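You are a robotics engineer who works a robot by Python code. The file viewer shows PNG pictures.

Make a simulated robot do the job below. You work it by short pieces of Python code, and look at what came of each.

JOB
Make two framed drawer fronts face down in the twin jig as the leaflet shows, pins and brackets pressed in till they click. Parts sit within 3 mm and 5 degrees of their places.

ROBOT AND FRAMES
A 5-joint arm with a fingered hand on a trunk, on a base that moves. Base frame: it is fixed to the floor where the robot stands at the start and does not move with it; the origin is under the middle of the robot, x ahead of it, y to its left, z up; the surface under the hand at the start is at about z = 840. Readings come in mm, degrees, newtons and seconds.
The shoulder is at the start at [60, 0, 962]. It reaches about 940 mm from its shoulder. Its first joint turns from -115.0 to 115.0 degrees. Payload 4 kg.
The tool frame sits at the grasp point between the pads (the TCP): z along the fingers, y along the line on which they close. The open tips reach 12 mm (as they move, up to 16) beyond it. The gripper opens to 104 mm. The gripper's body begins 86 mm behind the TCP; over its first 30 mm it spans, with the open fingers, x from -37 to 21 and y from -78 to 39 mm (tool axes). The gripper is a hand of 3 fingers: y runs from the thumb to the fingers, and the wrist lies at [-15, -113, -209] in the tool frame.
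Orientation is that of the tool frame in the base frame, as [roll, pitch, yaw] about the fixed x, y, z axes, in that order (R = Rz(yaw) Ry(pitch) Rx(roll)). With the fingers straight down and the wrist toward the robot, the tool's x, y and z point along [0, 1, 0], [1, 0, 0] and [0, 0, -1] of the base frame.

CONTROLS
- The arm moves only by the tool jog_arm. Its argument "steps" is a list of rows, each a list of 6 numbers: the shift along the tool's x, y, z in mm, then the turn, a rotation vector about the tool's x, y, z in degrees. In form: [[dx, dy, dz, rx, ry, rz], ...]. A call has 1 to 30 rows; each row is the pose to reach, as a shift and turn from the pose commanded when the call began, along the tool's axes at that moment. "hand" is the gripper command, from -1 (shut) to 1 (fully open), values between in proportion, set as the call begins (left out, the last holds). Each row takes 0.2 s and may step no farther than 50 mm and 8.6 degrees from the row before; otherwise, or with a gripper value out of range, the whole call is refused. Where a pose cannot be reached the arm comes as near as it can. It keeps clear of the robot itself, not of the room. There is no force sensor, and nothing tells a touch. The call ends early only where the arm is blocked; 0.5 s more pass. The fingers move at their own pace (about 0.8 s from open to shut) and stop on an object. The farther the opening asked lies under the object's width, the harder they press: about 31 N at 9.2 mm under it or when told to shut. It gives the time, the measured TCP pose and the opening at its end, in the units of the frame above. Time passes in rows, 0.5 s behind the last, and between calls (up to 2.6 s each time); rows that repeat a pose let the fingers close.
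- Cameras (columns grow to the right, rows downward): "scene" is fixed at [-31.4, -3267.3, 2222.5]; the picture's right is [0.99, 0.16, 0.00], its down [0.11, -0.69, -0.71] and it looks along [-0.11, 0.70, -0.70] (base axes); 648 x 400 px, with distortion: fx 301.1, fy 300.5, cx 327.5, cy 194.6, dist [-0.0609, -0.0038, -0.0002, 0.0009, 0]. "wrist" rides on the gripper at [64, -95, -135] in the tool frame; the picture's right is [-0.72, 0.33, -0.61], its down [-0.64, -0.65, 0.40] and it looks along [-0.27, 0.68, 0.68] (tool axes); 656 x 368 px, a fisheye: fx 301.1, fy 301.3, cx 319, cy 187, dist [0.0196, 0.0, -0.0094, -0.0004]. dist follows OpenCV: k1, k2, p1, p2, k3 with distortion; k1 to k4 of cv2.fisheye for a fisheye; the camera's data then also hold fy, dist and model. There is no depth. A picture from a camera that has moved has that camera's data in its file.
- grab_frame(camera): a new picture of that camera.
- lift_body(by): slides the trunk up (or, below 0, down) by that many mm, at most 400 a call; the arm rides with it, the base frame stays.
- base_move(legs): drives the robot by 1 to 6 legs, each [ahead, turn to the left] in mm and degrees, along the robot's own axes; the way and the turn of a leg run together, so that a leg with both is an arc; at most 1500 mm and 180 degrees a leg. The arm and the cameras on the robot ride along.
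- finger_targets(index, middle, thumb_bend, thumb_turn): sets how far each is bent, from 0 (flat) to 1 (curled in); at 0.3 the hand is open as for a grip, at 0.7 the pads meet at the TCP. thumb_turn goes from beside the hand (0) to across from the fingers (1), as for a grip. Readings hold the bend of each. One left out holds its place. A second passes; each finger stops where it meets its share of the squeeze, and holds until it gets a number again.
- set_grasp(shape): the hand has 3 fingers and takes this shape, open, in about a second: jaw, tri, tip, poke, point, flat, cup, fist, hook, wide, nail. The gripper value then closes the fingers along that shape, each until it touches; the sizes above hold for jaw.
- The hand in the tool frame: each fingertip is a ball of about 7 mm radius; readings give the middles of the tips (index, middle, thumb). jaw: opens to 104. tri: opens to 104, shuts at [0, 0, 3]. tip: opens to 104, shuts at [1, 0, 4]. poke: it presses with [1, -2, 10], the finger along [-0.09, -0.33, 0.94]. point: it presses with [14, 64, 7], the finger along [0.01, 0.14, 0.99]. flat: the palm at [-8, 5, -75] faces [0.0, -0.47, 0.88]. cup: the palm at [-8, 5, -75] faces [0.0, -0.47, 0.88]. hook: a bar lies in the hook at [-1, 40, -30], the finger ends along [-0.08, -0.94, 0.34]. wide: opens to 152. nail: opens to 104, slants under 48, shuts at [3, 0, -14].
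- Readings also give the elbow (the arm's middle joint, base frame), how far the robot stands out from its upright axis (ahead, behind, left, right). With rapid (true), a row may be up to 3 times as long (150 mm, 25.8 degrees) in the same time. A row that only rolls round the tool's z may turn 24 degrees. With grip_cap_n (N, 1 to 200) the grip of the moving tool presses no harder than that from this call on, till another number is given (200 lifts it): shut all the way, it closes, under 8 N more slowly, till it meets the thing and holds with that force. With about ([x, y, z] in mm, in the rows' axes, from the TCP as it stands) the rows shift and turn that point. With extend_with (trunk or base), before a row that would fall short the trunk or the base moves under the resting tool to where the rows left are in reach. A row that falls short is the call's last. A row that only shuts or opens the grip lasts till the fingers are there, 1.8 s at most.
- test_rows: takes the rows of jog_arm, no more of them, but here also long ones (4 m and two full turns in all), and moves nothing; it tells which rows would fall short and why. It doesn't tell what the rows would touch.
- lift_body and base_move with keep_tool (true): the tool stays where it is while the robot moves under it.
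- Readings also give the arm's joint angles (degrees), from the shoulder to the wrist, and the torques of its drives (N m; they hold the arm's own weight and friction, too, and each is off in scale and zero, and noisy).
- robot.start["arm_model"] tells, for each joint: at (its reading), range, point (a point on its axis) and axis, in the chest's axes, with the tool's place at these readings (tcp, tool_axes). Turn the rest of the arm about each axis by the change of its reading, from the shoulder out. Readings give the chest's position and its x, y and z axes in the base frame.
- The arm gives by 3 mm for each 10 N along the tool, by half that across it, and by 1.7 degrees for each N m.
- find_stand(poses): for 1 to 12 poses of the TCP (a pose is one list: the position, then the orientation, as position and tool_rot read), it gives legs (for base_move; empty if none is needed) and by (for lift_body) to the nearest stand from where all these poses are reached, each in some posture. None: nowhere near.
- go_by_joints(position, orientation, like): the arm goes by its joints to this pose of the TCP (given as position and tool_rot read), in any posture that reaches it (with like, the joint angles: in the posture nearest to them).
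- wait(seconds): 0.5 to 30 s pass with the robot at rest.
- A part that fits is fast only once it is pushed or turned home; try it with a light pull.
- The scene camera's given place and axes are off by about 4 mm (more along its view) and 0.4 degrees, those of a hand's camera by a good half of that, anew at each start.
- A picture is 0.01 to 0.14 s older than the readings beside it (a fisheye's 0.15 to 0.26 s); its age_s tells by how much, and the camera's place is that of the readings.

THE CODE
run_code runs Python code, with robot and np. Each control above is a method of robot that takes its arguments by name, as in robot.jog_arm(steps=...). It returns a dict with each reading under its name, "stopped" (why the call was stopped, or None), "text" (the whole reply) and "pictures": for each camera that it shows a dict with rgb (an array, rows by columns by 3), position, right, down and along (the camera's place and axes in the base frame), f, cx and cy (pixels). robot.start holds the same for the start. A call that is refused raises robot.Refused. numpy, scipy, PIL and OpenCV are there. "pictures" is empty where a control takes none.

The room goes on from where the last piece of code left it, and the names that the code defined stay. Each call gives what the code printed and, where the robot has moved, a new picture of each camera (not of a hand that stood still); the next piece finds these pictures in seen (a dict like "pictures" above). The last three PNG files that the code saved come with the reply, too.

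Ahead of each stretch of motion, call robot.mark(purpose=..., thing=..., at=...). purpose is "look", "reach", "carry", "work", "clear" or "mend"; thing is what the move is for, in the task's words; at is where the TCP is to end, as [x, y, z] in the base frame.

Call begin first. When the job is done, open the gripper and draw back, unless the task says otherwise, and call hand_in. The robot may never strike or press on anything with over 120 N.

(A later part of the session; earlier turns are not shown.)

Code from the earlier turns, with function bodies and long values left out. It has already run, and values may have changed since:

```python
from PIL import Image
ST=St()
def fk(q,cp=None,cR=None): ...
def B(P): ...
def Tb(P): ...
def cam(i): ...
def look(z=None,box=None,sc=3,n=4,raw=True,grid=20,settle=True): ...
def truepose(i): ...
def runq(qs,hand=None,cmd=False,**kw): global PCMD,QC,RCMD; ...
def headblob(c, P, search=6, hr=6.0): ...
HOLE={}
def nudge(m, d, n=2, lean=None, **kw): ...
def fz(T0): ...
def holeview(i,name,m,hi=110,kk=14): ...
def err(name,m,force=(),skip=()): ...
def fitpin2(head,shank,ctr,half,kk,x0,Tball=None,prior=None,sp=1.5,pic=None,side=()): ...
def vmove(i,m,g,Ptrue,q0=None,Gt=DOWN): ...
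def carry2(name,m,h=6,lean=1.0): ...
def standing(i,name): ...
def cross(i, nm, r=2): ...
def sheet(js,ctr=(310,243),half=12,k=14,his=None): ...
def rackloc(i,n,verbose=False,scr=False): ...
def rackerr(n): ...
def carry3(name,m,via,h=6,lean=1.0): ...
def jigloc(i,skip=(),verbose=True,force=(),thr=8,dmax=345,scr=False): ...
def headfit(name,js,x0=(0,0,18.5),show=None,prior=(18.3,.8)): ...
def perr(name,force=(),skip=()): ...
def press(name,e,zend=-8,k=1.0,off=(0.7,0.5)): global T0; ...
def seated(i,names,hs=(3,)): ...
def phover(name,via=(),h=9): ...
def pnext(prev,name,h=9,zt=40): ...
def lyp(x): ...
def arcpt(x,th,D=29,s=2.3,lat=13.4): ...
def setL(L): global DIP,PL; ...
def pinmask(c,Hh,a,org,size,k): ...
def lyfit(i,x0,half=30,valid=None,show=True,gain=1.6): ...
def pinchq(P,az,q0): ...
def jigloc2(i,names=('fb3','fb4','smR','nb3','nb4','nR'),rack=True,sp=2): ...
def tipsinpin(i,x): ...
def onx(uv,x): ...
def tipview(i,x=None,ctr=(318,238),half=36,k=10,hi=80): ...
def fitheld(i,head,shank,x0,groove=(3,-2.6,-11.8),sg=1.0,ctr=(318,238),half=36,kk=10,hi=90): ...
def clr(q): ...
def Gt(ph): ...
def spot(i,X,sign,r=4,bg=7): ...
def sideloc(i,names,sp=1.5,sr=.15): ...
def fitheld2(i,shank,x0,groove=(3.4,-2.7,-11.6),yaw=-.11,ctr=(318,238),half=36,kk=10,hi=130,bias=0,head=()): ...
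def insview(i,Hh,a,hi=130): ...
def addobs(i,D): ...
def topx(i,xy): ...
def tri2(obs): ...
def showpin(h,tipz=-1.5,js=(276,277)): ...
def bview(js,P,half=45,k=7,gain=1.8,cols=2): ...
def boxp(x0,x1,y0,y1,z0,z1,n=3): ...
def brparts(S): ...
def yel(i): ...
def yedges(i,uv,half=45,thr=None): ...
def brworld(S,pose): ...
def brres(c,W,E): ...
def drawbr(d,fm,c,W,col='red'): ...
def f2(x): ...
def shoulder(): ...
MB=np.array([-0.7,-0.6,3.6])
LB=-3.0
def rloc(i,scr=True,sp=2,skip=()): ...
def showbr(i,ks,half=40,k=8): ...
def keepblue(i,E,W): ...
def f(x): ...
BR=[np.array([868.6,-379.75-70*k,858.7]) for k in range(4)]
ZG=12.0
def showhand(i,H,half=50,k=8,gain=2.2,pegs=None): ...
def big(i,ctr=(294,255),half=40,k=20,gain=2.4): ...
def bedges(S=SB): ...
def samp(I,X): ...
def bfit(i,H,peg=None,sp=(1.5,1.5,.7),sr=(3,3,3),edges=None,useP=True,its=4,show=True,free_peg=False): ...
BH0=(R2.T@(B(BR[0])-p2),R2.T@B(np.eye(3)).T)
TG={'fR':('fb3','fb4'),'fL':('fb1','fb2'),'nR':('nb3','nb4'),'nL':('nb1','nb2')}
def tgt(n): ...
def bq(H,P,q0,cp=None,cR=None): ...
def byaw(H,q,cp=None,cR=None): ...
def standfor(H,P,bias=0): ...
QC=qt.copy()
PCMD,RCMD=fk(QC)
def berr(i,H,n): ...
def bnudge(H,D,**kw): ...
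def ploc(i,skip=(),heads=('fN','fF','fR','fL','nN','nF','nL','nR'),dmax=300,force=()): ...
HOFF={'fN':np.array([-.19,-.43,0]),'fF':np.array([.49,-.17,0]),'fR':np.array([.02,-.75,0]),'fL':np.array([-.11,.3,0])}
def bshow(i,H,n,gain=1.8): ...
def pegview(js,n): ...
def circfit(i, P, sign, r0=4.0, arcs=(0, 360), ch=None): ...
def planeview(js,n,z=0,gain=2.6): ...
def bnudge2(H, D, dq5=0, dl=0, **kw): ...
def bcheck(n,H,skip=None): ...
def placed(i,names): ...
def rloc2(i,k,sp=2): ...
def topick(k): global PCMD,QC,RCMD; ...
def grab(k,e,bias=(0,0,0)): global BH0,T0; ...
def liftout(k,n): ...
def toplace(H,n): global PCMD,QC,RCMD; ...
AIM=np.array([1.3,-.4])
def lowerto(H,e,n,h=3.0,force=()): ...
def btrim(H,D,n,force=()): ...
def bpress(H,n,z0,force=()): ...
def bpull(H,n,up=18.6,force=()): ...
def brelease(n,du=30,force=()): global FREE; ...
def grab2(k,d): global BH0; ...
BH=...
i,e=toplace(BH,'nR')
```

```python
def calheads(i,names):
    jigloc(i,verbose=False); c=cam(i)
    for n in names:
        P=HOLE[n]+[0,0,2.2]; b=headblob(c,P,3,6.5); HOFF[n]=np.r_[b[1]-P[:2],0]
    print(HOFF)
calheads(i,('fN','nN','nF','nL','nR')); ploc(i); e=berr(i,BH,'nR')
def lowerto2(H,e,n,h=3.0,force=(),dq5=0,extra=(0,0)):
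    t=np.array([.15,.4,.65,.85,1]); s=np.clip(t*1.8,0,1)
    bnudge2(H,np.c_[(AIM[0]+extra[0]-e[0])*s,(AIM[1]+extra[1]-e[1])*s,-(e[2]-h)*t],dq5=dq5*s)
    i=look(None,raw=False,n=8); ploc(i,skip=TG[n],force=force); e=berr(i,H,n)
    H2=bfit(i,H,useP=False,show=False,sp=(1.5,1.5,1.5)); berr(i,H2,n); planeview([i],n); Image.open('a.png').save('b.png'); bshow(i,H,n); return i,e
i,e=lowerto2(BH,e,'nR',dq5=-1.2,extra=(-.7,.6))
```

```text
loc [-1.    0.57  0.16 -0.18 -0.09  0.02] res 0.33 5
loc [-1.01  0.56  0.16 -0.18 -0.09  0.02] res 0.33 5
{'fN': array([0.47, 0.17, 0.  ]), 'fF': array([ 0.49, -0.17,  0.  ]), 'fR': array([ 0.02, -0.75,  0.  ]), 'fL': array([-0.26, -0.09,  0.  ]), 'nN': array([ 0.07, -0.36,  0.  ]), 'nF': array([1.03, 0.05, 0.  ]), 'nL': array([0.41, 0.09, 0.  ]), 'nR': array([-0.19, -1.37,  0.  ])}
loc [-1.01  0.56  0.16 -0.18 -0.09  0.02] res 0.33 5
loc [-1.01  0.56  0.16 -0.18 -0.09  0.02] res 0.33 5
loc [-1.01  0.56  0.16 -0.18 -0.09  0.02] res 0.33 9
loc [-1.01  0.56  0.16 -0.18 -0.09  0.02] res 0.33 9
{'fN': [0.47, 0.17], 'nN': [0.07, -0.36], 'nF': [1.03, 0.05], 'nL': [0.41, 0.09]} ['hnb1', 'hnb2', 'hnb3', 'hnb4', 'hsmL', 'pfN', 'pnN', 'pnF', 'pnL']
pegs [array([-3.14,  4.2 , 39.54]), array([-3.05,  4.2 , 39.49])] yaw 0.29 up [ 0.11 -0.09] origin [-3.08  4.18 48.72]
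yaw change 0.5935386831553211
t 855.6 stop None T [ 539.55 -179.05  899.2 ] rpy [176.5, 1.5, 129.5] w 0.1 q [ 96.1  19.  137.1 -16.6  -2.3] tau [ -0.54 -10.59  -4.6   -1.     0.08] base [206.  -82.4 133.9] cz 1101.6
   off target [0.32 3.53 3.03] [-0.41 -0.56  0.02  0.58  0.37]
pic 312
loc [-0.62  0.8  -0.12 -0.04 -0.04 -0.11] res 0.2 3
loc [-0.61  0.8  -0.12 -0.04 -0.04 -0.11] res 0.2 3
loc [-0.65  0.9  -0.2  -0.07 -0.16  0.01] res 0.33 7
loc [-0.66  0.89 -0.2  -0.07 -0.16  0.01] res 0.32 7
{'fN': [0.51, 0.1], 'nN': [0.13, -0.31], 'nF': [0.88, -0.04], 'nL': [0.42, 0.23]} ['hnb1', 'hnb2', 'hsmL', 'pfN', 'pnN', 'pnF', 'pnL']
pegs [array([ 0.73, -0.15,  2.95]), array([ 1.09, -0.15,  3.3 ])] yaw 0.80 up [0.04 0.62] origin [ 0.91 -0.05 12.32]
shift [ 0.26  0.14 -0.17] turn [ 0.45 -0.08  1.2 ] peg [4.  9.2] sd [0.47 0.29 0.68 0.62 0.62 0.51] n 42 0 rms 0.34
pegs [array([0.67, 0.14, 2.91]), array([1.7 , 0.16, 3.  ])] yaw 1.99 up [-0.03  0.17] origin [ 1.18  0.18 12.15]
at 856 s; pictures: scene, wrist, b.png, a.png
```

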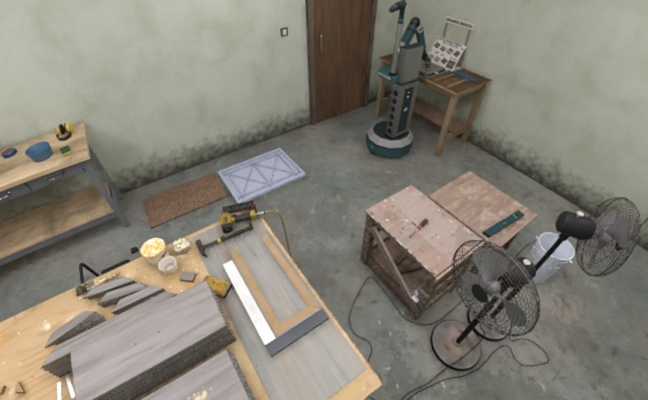

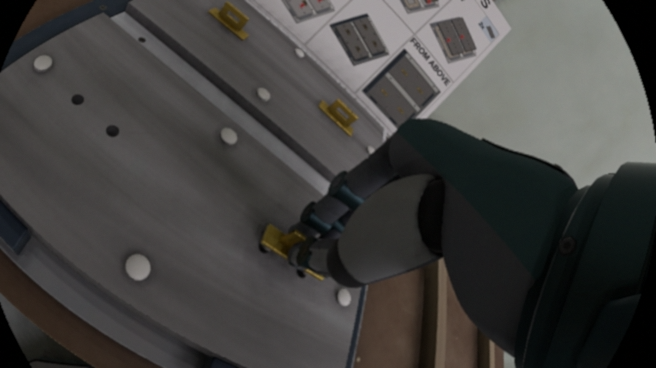

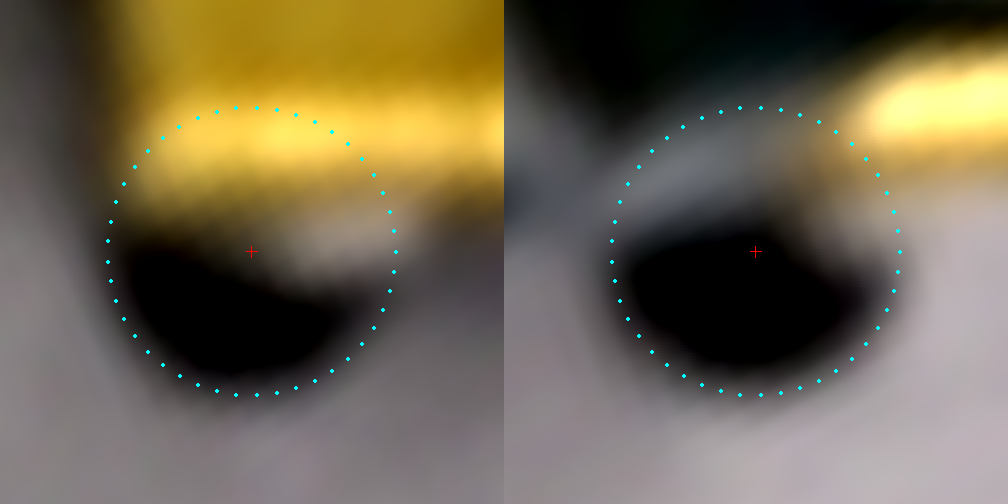

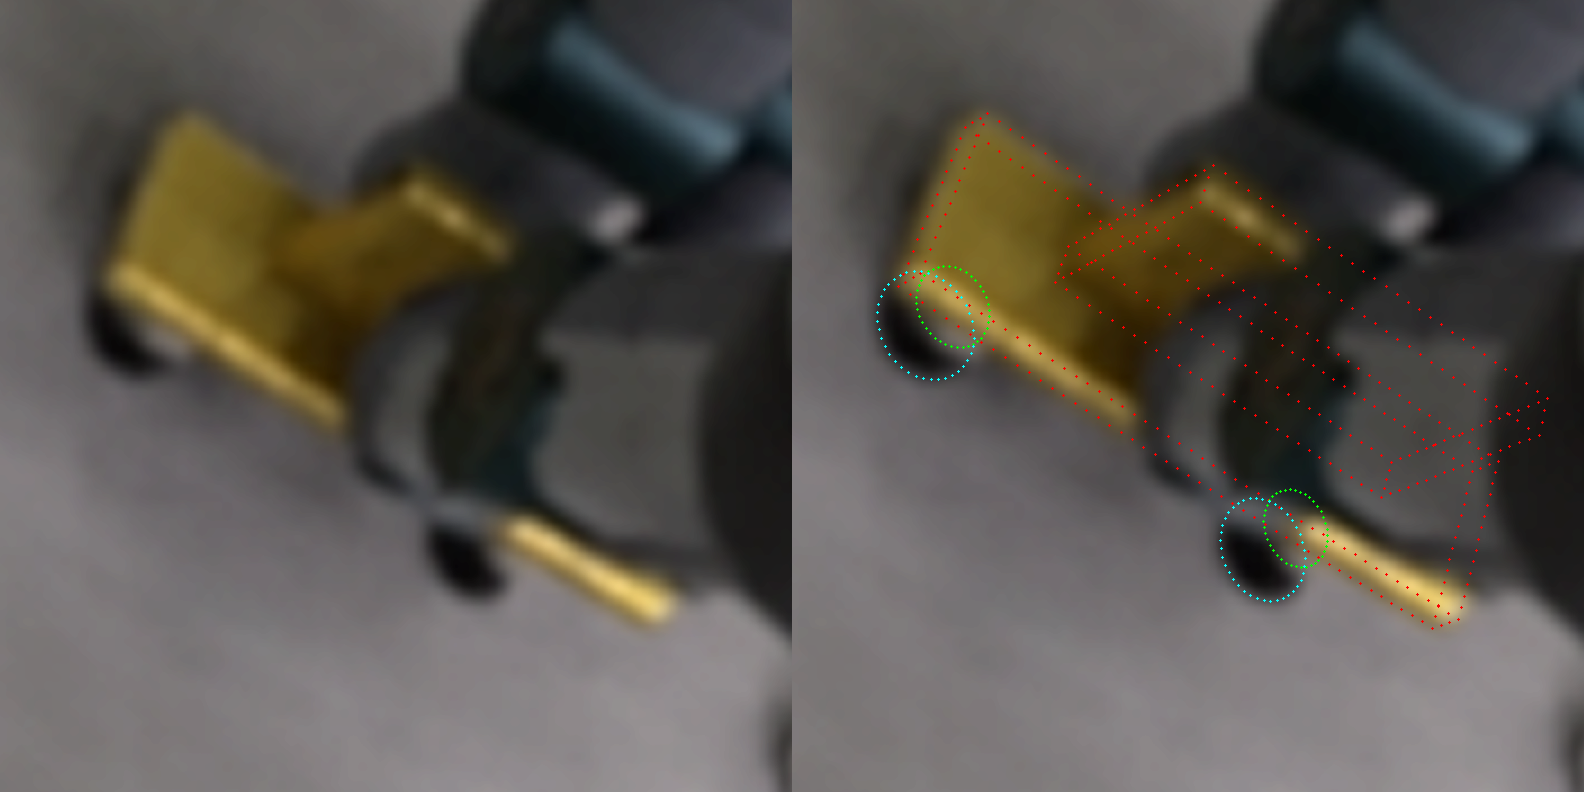

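```python
T0=ST.tau.copy()
i,e,H2=btrim(BH,[(.3,-.1,-1.7),(.3,-.15,-3.4)],'nR')
```

```text
t 856.8 stop None T [ 539.01 -180.48  894.6 ] rpy [176.6, 1.5, 129.5] w 0.1 q [ 96.1  19.7 137.1 -17.2  -2.3] tau [ -0.56 -10.42  -4.68  -0.99   0.07] base [206.  -82.4 133.9] cz 1101.6
   off target [-0.49  3.74  2.3 ] [-0.43 -0.5   0.09  0.55  0.37]
pic 313
loc [ 0.18  0.71 -1.32 -0.03 -0.03 -0.18] res 0.14 3
loc [ 0.17  0.7  -1.31 -0.03 -0.03 -0.18] res 0.14 3
loc [ 0.3   0.74 -1.09 -0.1  -0.11 -0.02] res 0.43 7
loc [ 0.3   0.74 -1.09 -0.1  -0.12 -0.02] res 0.43 7
{'fN': [0.68, 0.1], 'nN': [0.13, -0.31], 'nF': [0.68, -0.11], 'nL': [0.47, 0.23]} ['hnb1', 'hnb2', 'hsmL', 'pfN', 'pnN', 'pnF', 'pnL']
pegs [array([ 0.49, -0.34, -0.87]), array([ 0.84, -0.33, -0.49])] yaw 0.78 up [0.1  0.68] origin [ 0.68 -0.23  8.52]
shift [ 0.39  0.09 -0.34] turn [ 0.32 -0.25  1.13] peg [4.  9.2] sd [0.48 0.29 0.69 0.61 0.63 0.51] n 42 0 rms 0.35
pegs [array([ 0.65, -0.14, -1.12]), array([ 1.64, -0.12, -0.92])] yaw 1.91 up [-0.15  0.35] origin [ 1.12 -0.07  8.18]
force [-0.7 -0.1  0.7]
at 857 s; pictures: scene, wrist, b.png, a.png
```

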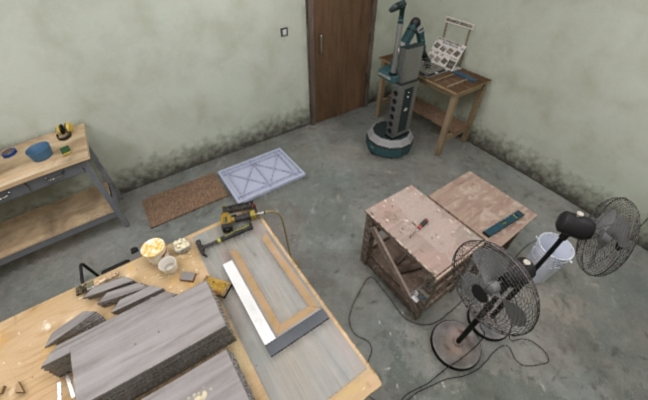

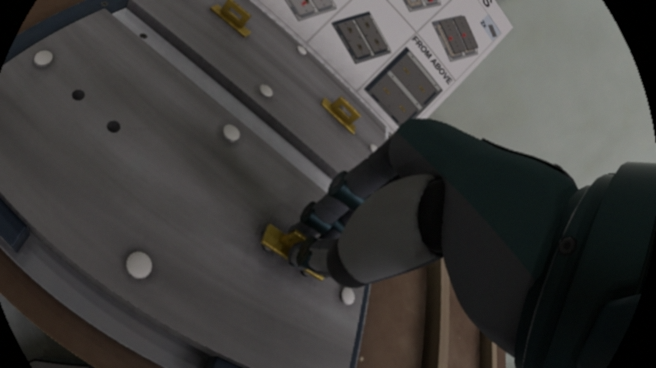

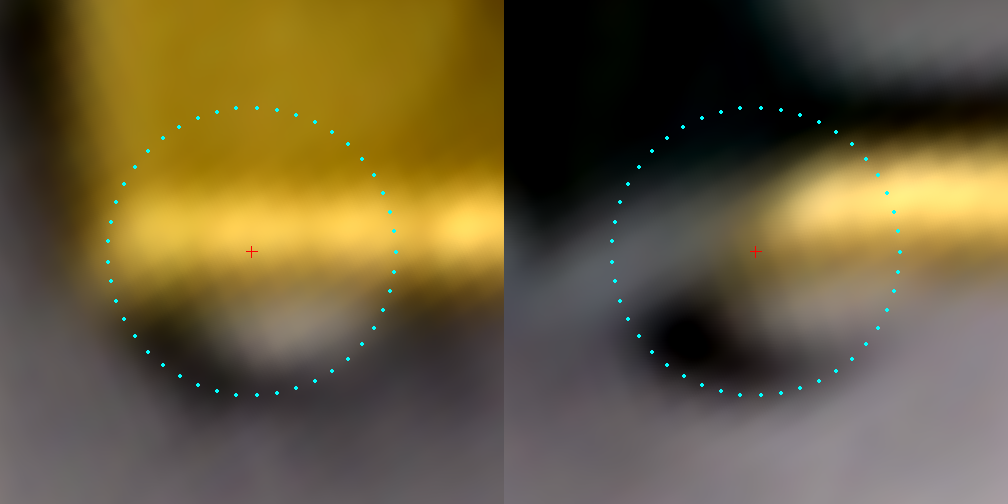

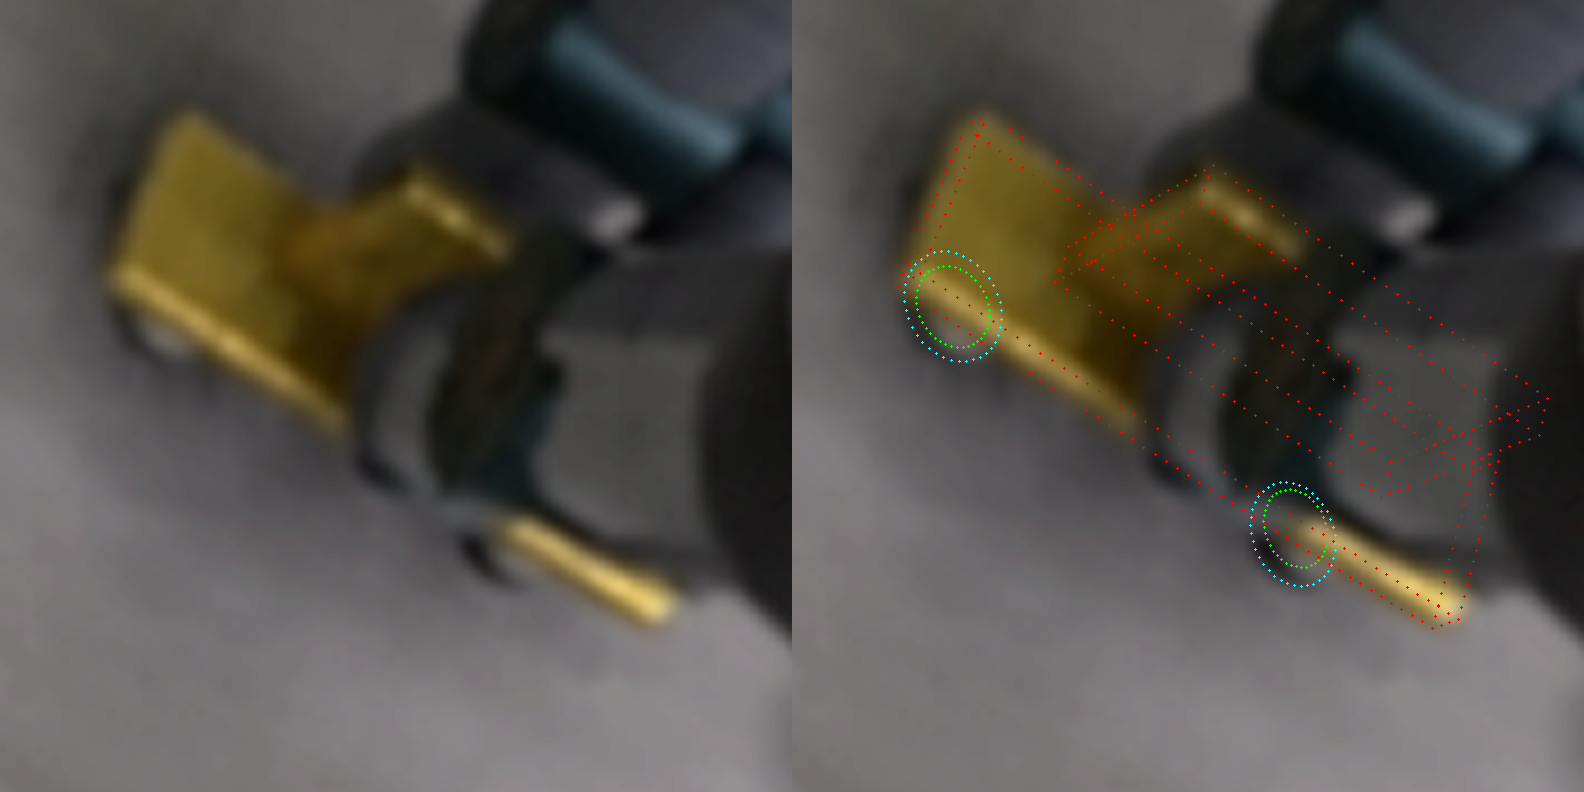

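```python
i,e,H2=btrim(BH,[(.6,.1,-1),(.9,.1,-2.4),(1,.1,-3.8),(1,.1,-5.2)],'nR')
```

```text
t 858.5 stop None T [ 540.13 -179.89  889.9 ] rpy [176.6, 1.5, 129.5] w 0.1 q [ 96.1  20.7 136.9 -18.1  -2.3] tau [ -0.52 -11.36  -4.93  -1.08   0.07] base [206.  -82.4 133.9] cz 1101.6
   off target [-0.22  3.42  2.7 ] [-0.4  -0.53  0.1   0.47  0.37]
pic 314
loc [-0.17  2.04 -0.31 -0.01 -0.03 -0.21] res 0.17 3
loc [-0.17  2.03 -0.31 -0.01 -0.03 -0.21] res 0.17 3
loc [-0.05  2.06 -0.2  -0.06 -0.09 -0.1 ] res 0.36 7
loc [-0.06  2.06 -0.2  -0.06 -0.09 -0.1 ] res 0.36 7
{'fN': [0.61, 0.18], 'nN': [0.11, -0.32], 'nF': [0.85, -0.08], 'nL': [0.47, 0.19]} ['hnb1', 'hnb2', 'hsmL', 'pfN', 'pnN', 'pnF', 'pnL']
pegs [array([ 1.34, -0.7 , -5.88]), array([ 1.67, -0.69, -5.5 ])] yaw 0.74 up [0.1  0.68] origin [ 1.52 -0.58  3.51]
shift [ 0.8  -0.3  -1.06] turn [0.24 0.92 0.62] peg [4.  9.2] sd [0.5  0.3  0.71 0.6  0.64 0.51] n 42 0 rms 0.34
pegs [array([ 1.63, -0.91, -6.87]), array([ 2.3 , -0.9 , -6.63])] yaw 1.36 up [1.02 0.45] origin [ 2.13 -0.84  2.45]
force [ 0.5 -0.  -2. ]
at 859 s; pictures: scene, wrist, b.png, a.png
```

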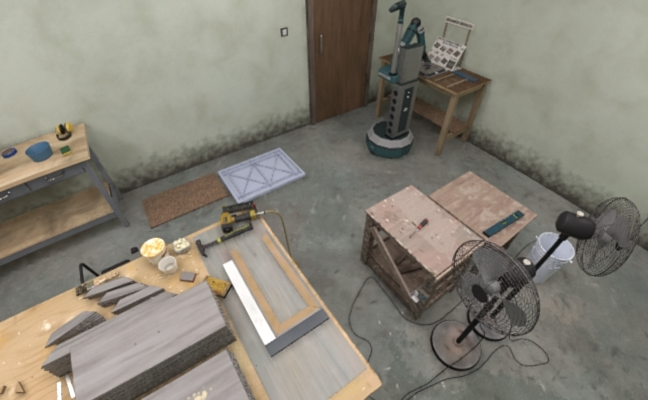

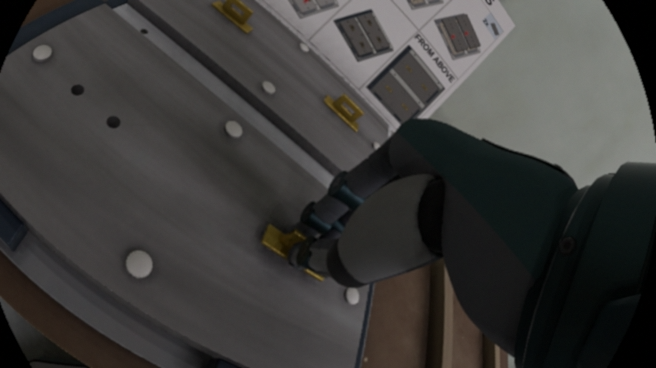

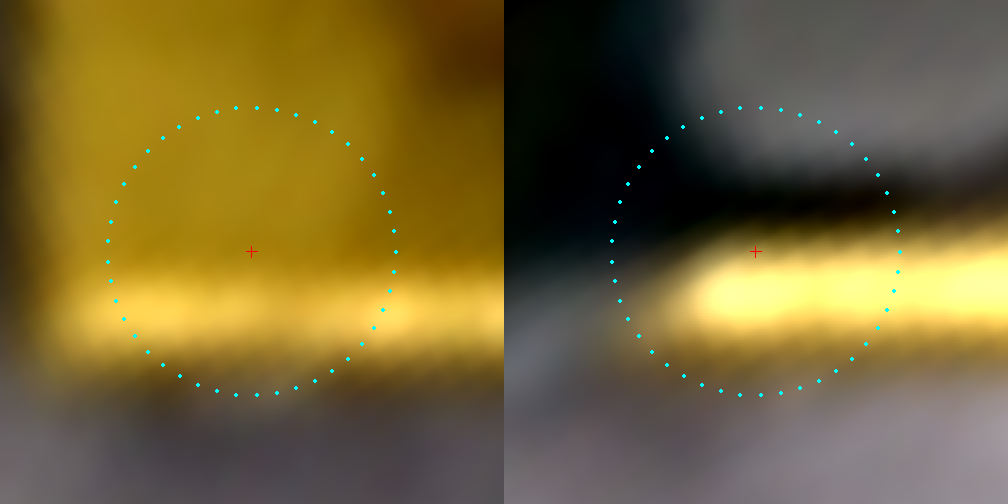

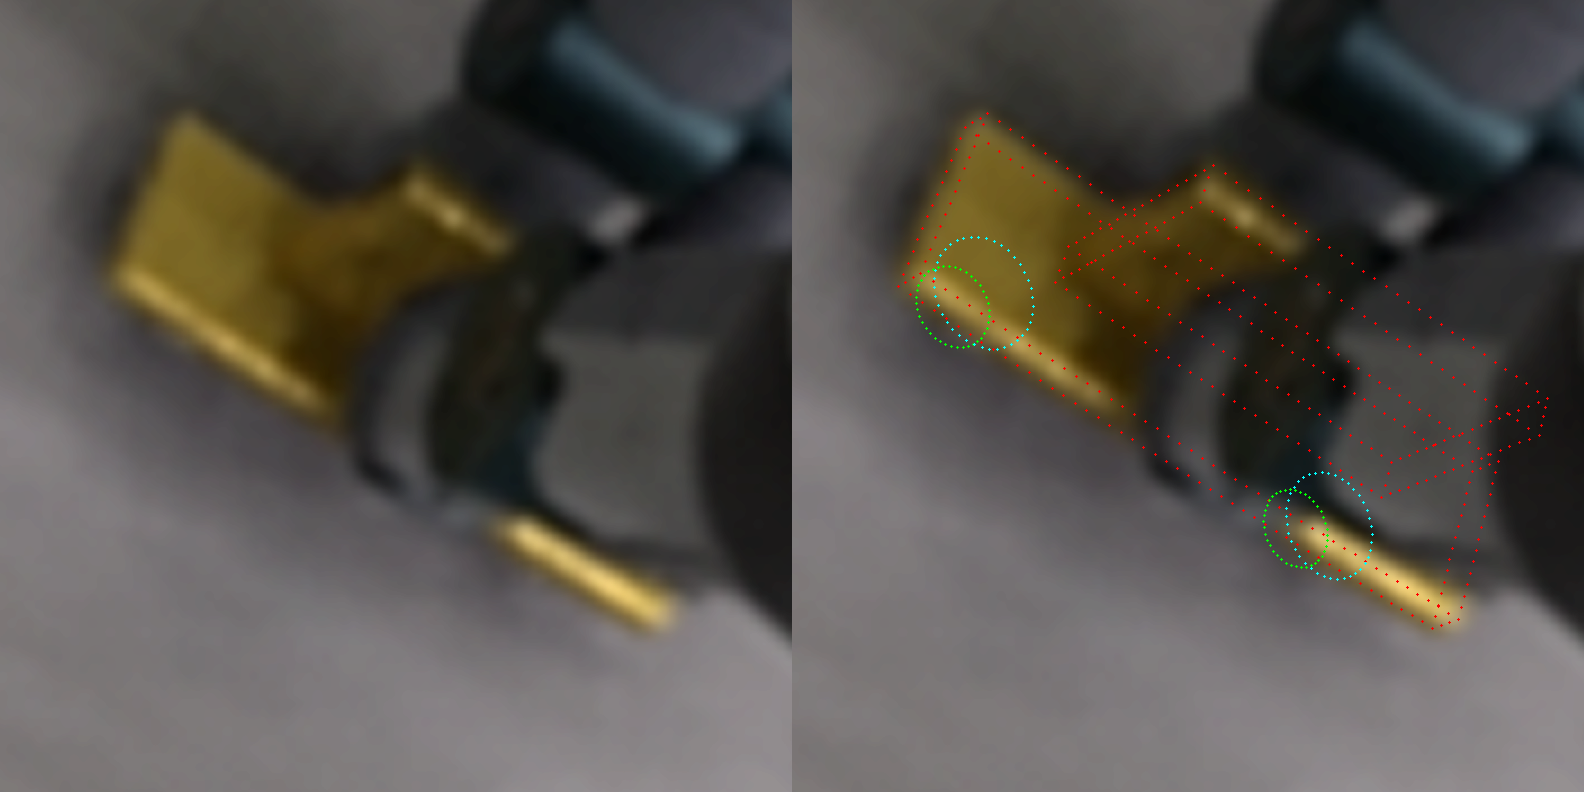

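```python
def bpress(H,n,z0,force=(),dep=16.3):
    robot.mark(purpose='work',thing='bracket',at=[float(x) for x in B(tgt(n)+[0,0,14])])
    dz=z0+1.2
    bnudge2(H,[(-.1,0,-dz*.6),(-.3,0,-dz-1)]+[(-.3-1.7*a,-.6*a,-dz-dep*a) for a in (.28,.52,.77,1)]); F=fz(T0)
    i=look(None,raw=False,n=4); ploc(i,skip=TG[n],force=force); berr(i,H,n); print('press',F)
    return i
def bpull(H,n,up=18.6,force=()):
    bnudge2(H,[(0.5,.2,up*.27),(1.2,.4,up*.6),(1.7,.6,up-2.4),(2.0,.6,up)]); F=fz(T0)
    i=look(None,raw=False,n=4); ploc(i,skip=TG[n],force=force); berr(i,H,n); print('pull',F); planeview([i-1,i],n); return i
i=bpress(BH,'nR',3.3,dep=12.3)
```

```text
yaw change -0.10556361583090834
t 860.4 stop None T [ 538.71 -179.78  883.5 ] rpy [175.9, 1.5, 129.5] w 0.1 q [ 96.1  22.  137.1 -20.2  -2.2] tau [-0.84 -0.19  1.64  1.91 -0.13] base [206.  -82.4 133.9] cz 1101.4
   off target [ 1.12  2.95 13.48] [-0.5  -2.12  0.14  1.42  0.47]
pic 315
loc [-0.97 -0.2  -1.46 -0.06 -0.01 -0.18] res 0.15 3
loc [-0.98 -0.22 -1.44 -0.06 -0.01 -0.18] res 0.15 3
loc [-0.82  0.02 -1.73 -0.06 -0.05 -0.08] res 0.38 6
loc [-0.82  0.02 -1.74 -0.06 -0.05 -0.08] res 0.37 6
{'fN': [0.6, 0.07], 'nN': [0.08, -0.36], 'nF': [0.89, 0.05]} ['hnb1', 'hnb2', 'hsmL', 'pfN', 'pnN', 'pnF']
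pegs [array([  0.89,  -0.86, -12.06]), array([  1.19,  -0.86, -11.73])] yaw 0.66 up [-0.58  0.59] origin [ 0.95 -0.77 -2.69]
press [-0.9 -0.5 23.5]
at 861 s; pictures: scene, wrist
```

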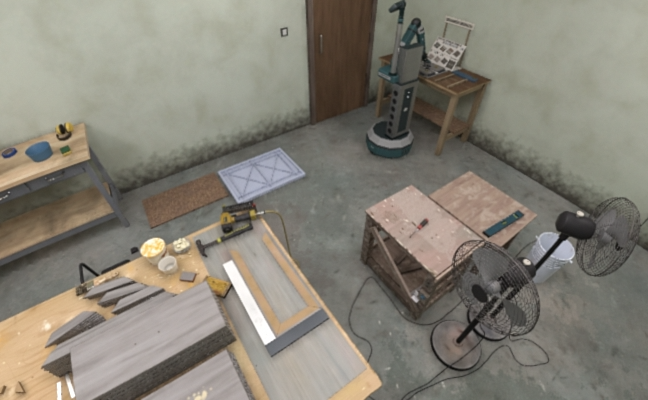

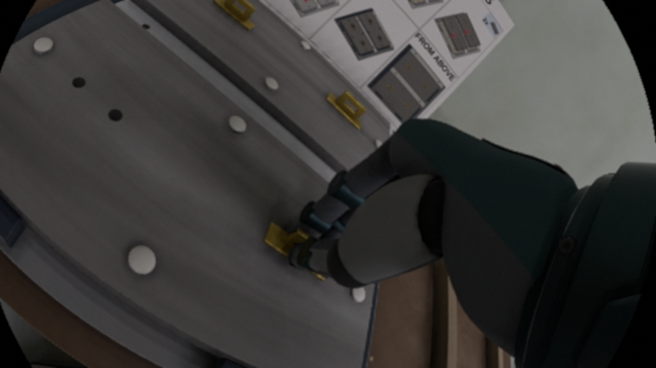

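```python
i=bpull(BH,'nR',up=14.3)
```

```text
yaw change 0.10601194885474241
t 862.0 stop None T [ 539.14 -179.77  885.9 ] rpy [176.7, 1.5, 129.4] w 0.1 q [ 96.2  21.2 137.1 -18.8  -2.4] tau [ -0.23 -13.36  -5.74  -1.4    0.03] base [206.  -82.4 133.9] cz 1101.9
   off target [0.51 2.64 1.54] [-0.3  -0.48  0.32  0.19  0.27]
pic 316
loc [-0.96  0.01 -0.49 -0.05 -0.   -0.22] res 0.17 3
loc [-0.96  0.   -0.49 -0.05 -0.   -0.22] res 0.17 3
loc [-0.48  0.12 -0.82 -0.02  0.06 -0.09] res 0.47 6
loc [-0.48  0.12 -0.82 -0.02  0.06 -0.09] res 0.47 6
{'fN': [0.55, 0.16], 'nN': [0.07, -0.31], 'nF': [1.06, -0.04]} ['hnb1', 'hnb2', 'hsmL', 'pfN', 'pnN', 'pnF']
pegs [array([ 0.28, -1.13, -9.66]), array([ 0.55, -1.13, -9.31])] yaw 0.64 up [0.04 0.63] origin [ 0.42 -1.03 -0.29]
pull [ 2.1  0.8 -7.1]
at 863 s; pictures: scene, wrist, a.png
```

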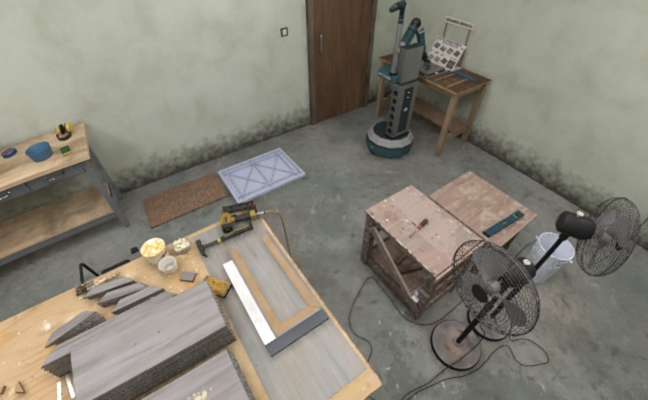

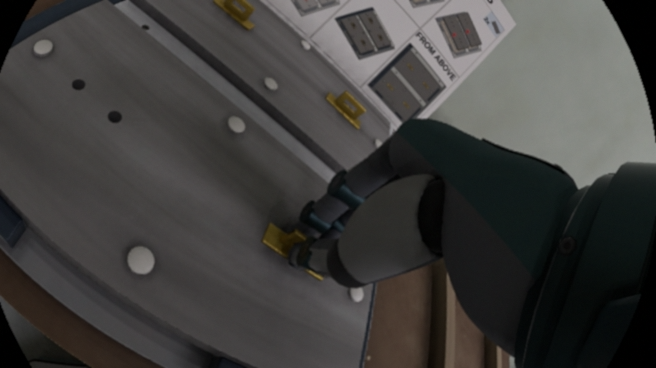

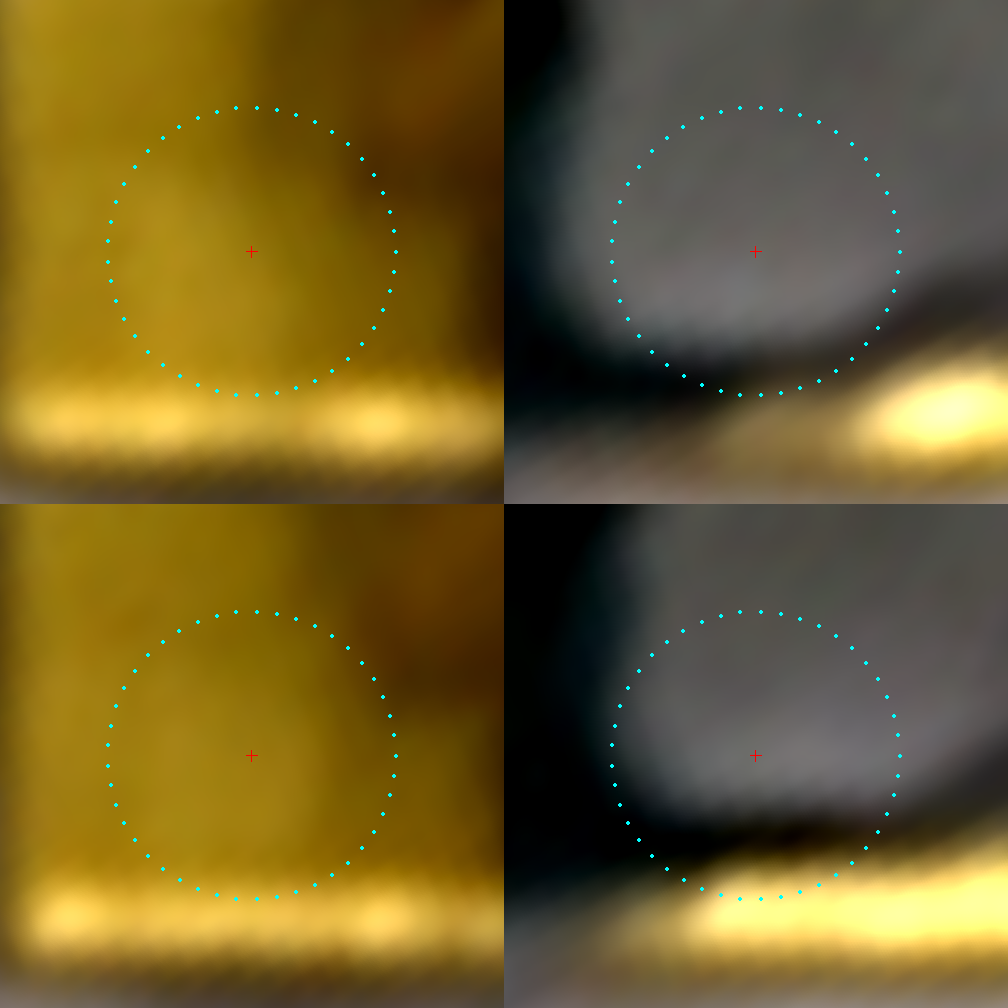

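```python
i=brelease('nR')
for s in np.linspace(0,1,6):
    q=QC*(1-s)+np.array([91,60,55,22,0])*s; print(Tb(fk(q)[0]))
```

```text
t 863.5 stop None T [ 540.7  -180.31  887.  ] rpy [176.4, 1.6, 129.5] w 17.3 q [ 96.2  21.3 136.8 -18.7  -2.4] tau [ -0.58 -10.69  -4.54  -0.84   0.07] base [206.1 -82.4 133.9] cz 1102.1
   off target [0.22 2.34 4.41] [-0.3  -0.75  0.04  0.64  0.27]
t 864.8 stop None T [ 571.26 -180.62  938.8 ] rpy [177.3, -0.2, 127.9] w 21.9 q [ 96.   16.3 130.2  -6.2   0.1] tau [ -0.63 -10.8   -5.46  -0.96   0.07] base [206.  -82.4 133.9] cz 1102.1
   off target [0.99 2.64 3.29] [-0.3  -0.39 -0.4   1.1   0.1 ]
pic 317
loc [-0.83  1.18 -0.51 -0.13 -0.07 -0.07] res 0.41 4
loc [-0.83  1.17 -0.51 -0.13 -0.07 -0.07] res 0.41 4
loc [-0.84  1.44 -0.67 -0.15 -0.13 -0.03] res 0.62 7
loc [-0.84  1.44 -0.67 -0.15 -0.13 -0.03] res 0.62 7
{'fN': [0.38, 0.05], 'nN': [-0.08, -0.38], 'nF': [0.5, -0.07]} ['hnb1', 'hnb2', 'hsmL', 'hsmR', 'pfN', 'pnN', 'pnF']
[ 571.49 -183.83  935.25]
[ 649.58 -182.21  939.75]
[ 720.46 -177.16  940.83]
[ 782.73 -169.02  938.81]
[ 835.17 -158.22  934.09]
[ 876.76 -145.28  927.17]
at 865 s; pictures: scene, wrist, b.png
```

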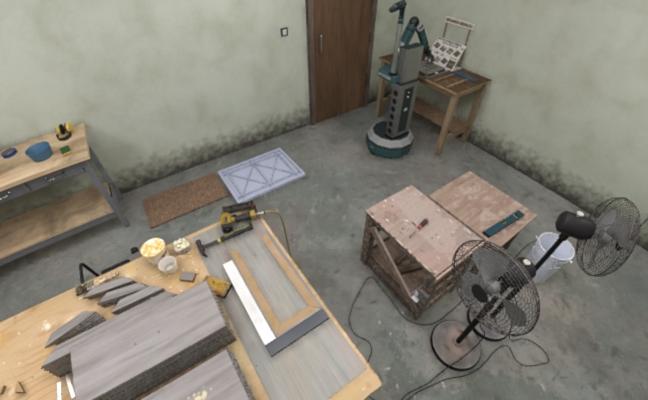

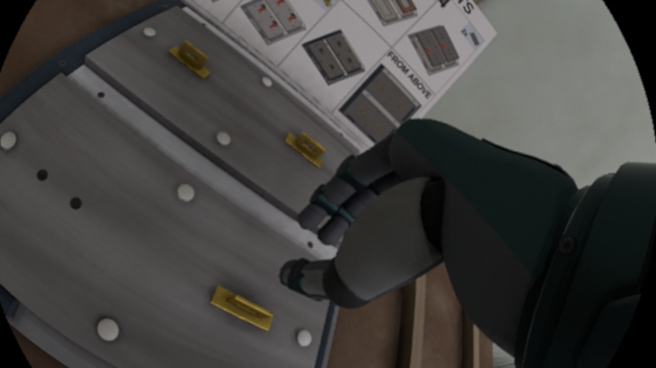

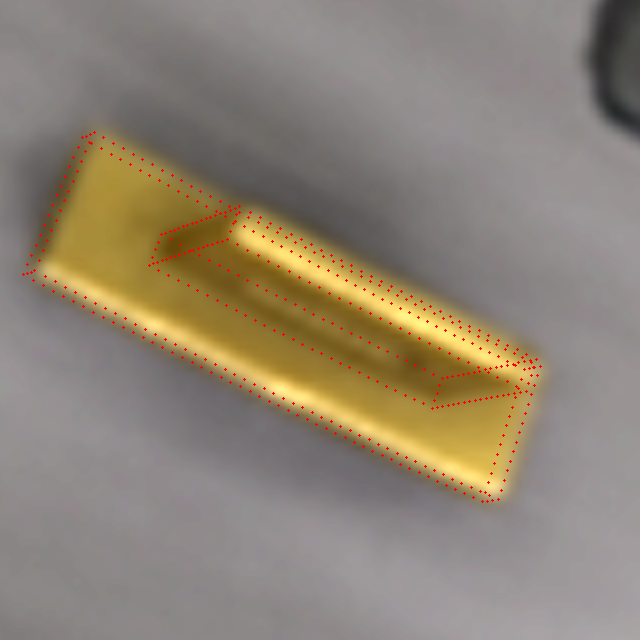

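```python
i,e=topick(3)
```

```text
drive -441.5792543449665
t 868.2 stop None T [ 570.55 -617.98  938.  ] rpy [177.3, -0.1, 127.9] w 21.9 q [ 96.   16.2 130.2  -6.2   0.1] tau [ -0.69 -10.63  -5.77  -0.86   0.07] base [ 511.9 -398.8  134.1] cz 1102.0
planned [  91.13 -646.76   89.89] got [  91.26 -642.11   90.  ] clear 52.86024623866808
t 870.6 stop None T [ 865.33 -590.27  898.3 ] rpy [177.3, 0.2, 132.4] w 21.9 q [91.7 62.2 54.3 23.9 -0.1] tau [ -0.59 -21.91  -7.87  -0.91   0.1 ] base [ 511.8 -398.7  134.1] cz 1102.0
   off target [-0.32  2.81  3.1 ] [-0.17 -0.11 -0.49  1.01 -0.1 ]
pic 318
loc [-0.55  0.88  0.78 -0.13 -0.1  -0.21] res 0.36 13
loc [-0.55  0.88  0.77 -0.13 -0.1  -0.21] res 0.37 13
{'rh1': [0.14, -0.06], 'rh2': [0.07, -0.08], 'rh3': [-0.11, -0.19], 'rh4': [-0.07, 0.05], 'rh5': [-0.14, 0.12], 'rh6': [0.21, 0.08], 'rh7': [0.19, -0.12], 'rb0a': [0.04, 0.08], 'rb0b': [0.11, 0.32], 'rb1a': [0.01, 0.16], 'rb1b': [-0.13, -0.12], 'rb2a': [-0.15, -0.03], 'rb2b': [-0.09, -0.09]}
[-4.55 -1.36 25.57] [  6.2  17.9   4.  -10.4  17.7   2.5   0.6 -19.5   3.3]
at 871 s; pictures: scene, wrist, a.png
```

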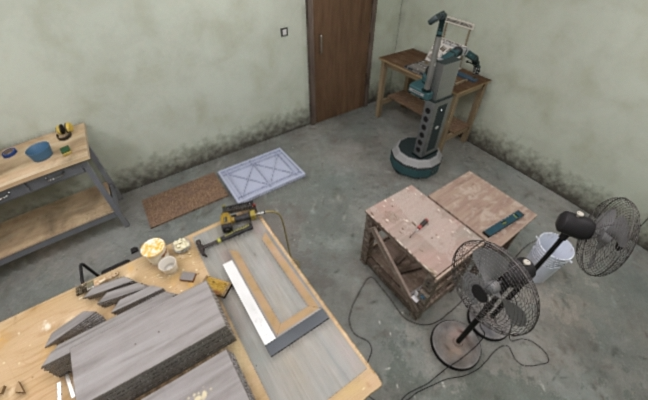

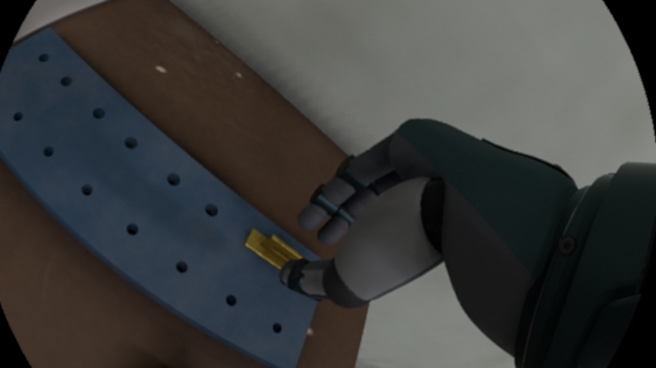

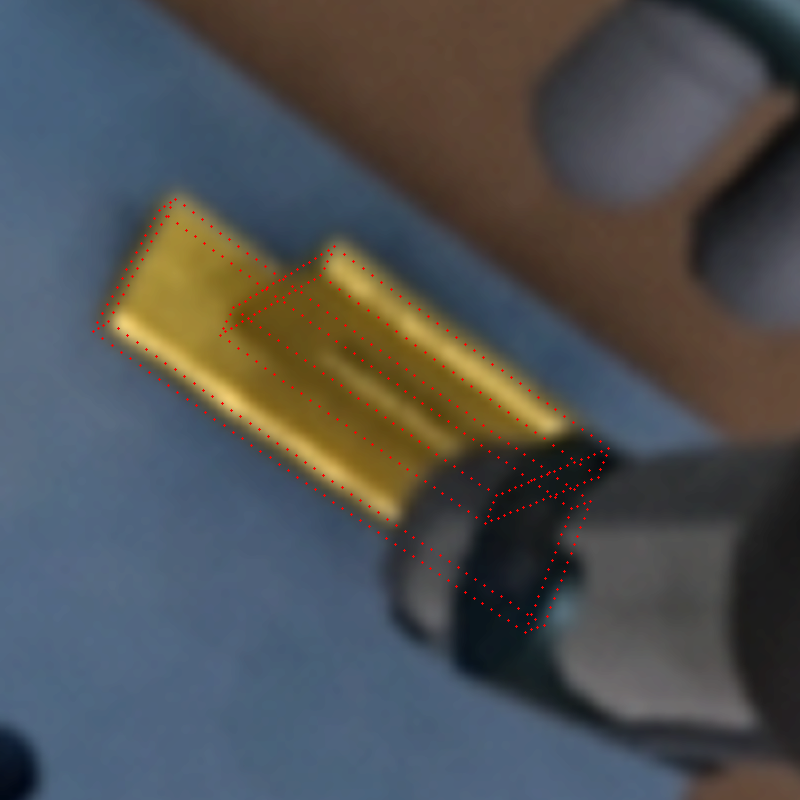

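```python
_runq=runq
def runq(qs,hand=None,cmd=False,**kw):
    global PCMD,RCMD
    if cmd: PCMD,RCMD=fk(QC)   # same chest reading for the start and the rows
    return _runq(qs,hand=hand,cmd=cmd,**kw)
i=grab(3,e,(-0.2,0,.2))
if i is not None: i,BH=liftout(3,'nL')
```

```text
t 872.3 stop None T [ 870.09 -587.5   871.7 ] rpy [177.3, 0.0, 132.3] w 21.9 q [91.5 65.8 51.8 22.7  0.1] tau [ -0.4  -22.13  -7.66  -0.96   0.06] base [ 511.8 -398.7  134.1] cz 1102.0
   off target [0.07 3.6  2.59] [-0.26 -0.04 -0.48  0.84  0.1 ]
pic 319
loc [-1.19 -1.02  0.57 -0.06 -0.01 -0.15] res 0.37 12
loc [-1.18 -1.08  0.59 -0.05 -0.01 -0.13] res 0.51 13
{'rh1': [0.33, -0.22], 'rh2': [0.04, -0.02], 'rh3': [-0.1, -0.18], 'rh4': [-0.1, -0.04], 'rh5': [-0.04, 0.04], 'rh6': [0.17, 0.05], 'rh7': [0.15, -0.22], 'rb0a': [0.17, -0.11], 'rb0b': [0.16, 0.09], 'rb1a': [0.04, 0.21], 'rb1b': [-0.07, 0.04], 'rb2a': [-0.26, -0.05], 'rb2b': [-0.06, 0.08]}
at tab [ 0.6   1.03 -0.98]
t 874.1 stop None T [ 870.09 -587.64  871.7 ] rpy [177.3, 0.0, 132.3] w 0.0 q [91.5 65.8 51.8 22.7  0. ] tau [ -0.67 -21.86  -7.83  -0.98   0.06] base [ 511.8 -398.7  134.1] cz 1102.0
   off target [0.12 3.37 2.54] [-0.26 -0.04 -0.48  0.84  0.  ]
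pic 320
loc [-0.69 -1.28  0.42 -0.06 -0.03 -0.17] res 0.41 12
loc [-0.69 -1.28  0.42 -0.06 -0.03 -0.17] res 0.41 12
{'rh2': [0.1, -0.04], 'rh3': [-0.15, -0.11], 'rh4': [-0.09, -0.06], 'rh5': [-0.04, 0.06], 'rh6': [0.21, 0.04], 'rh7': [0.19, -0.12], 'rb0a': [0.1, -0.13], 'rb0b': [0.19, 0.04], 'rb1a': [0.04, 0.21], 'rb1b': [-0.07, 0.21], 'rb2a': [-0.3, -0.07], 'rb2b': [-0.17, -0.1]}
[array([ 6.76,  8.13, 10.38]), array([  7.31, -11.2 ,  10.56]), array([-5.84,  1.54, 11.58])] [  7.1   5.    4.1 -12.2   6.2   4.    0.1  -7.3   2.3]
shift [ 1.1  -0.18 -0.12] turn [ 1.37 -1.11  2.52] peg [4.  9.2] sd [0.38 0.2  0.53 0.6  0.62 0.5 ] n 42 0 rms 0.40
t 876.2 stop None T [ 871.35 -587.05  906.5 ] rpy [177.3, 0.0, 132.3] w 0.0 q [91.5 62.6 52.  25.8  0.1] tau [ -0.49 -21.74  -8.46  -0.84   0.06] base [ 511.8 -398.7  134.1] cz 1102.0
   off target [-0.33  3.48  2.01] [-0.26  0.06 -0.6   0.95  0.1 ]
pic 321
loc [-1.41 -0.15  1.92 -0.1  -0.04 -0.2 ] res 0.47 14
loc [-1.42 -0.15  1.92 -0.1  -0.05 -0.2 ] res 0.47 14
{'rh1': [0.2, -0.22], 'rh2': [0.18, -0.17], 'rh3': [-0.15, -0.29], 'rh4': [-0.1, 0.01], 'rh5': [-0.09, 0.14], 'rh6': [0.21, 0.0], 'rh7': [0.18, -0.22], 'rb0a': [0.06, 0.22], 'rb0b': [0.12, 0.24], 'rb1a': [0.09, 0.12], 'rb1b': [-0.23, 0.02], 'rb2a': [-0.29, 0.08], 'rb2b': [-0.15, 0.15], 'rb3a': [-0.04, -0.09]}
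[  6.2   4.9   3.7 -12.    6.3   3.1   0.1  -7.3   2.3]
shift [ 0.83 -0.65 -0.  ] turn [0.69 0.23 2.08] peg [4.  9.2] sd [0.38 0.21 0.52 0.61 0.64 0.51] n 42 0 rms 0.46
shift [ 0.78 -0.68 -0.04] turn [0.41 0.66 1.42] peg [4.  9.2] sd [0.38 0.2  0.51 0.48 0.44 0.41] n 42 21 rms 0.44
at 877 s; pictures: scene, wrist, a.png
```

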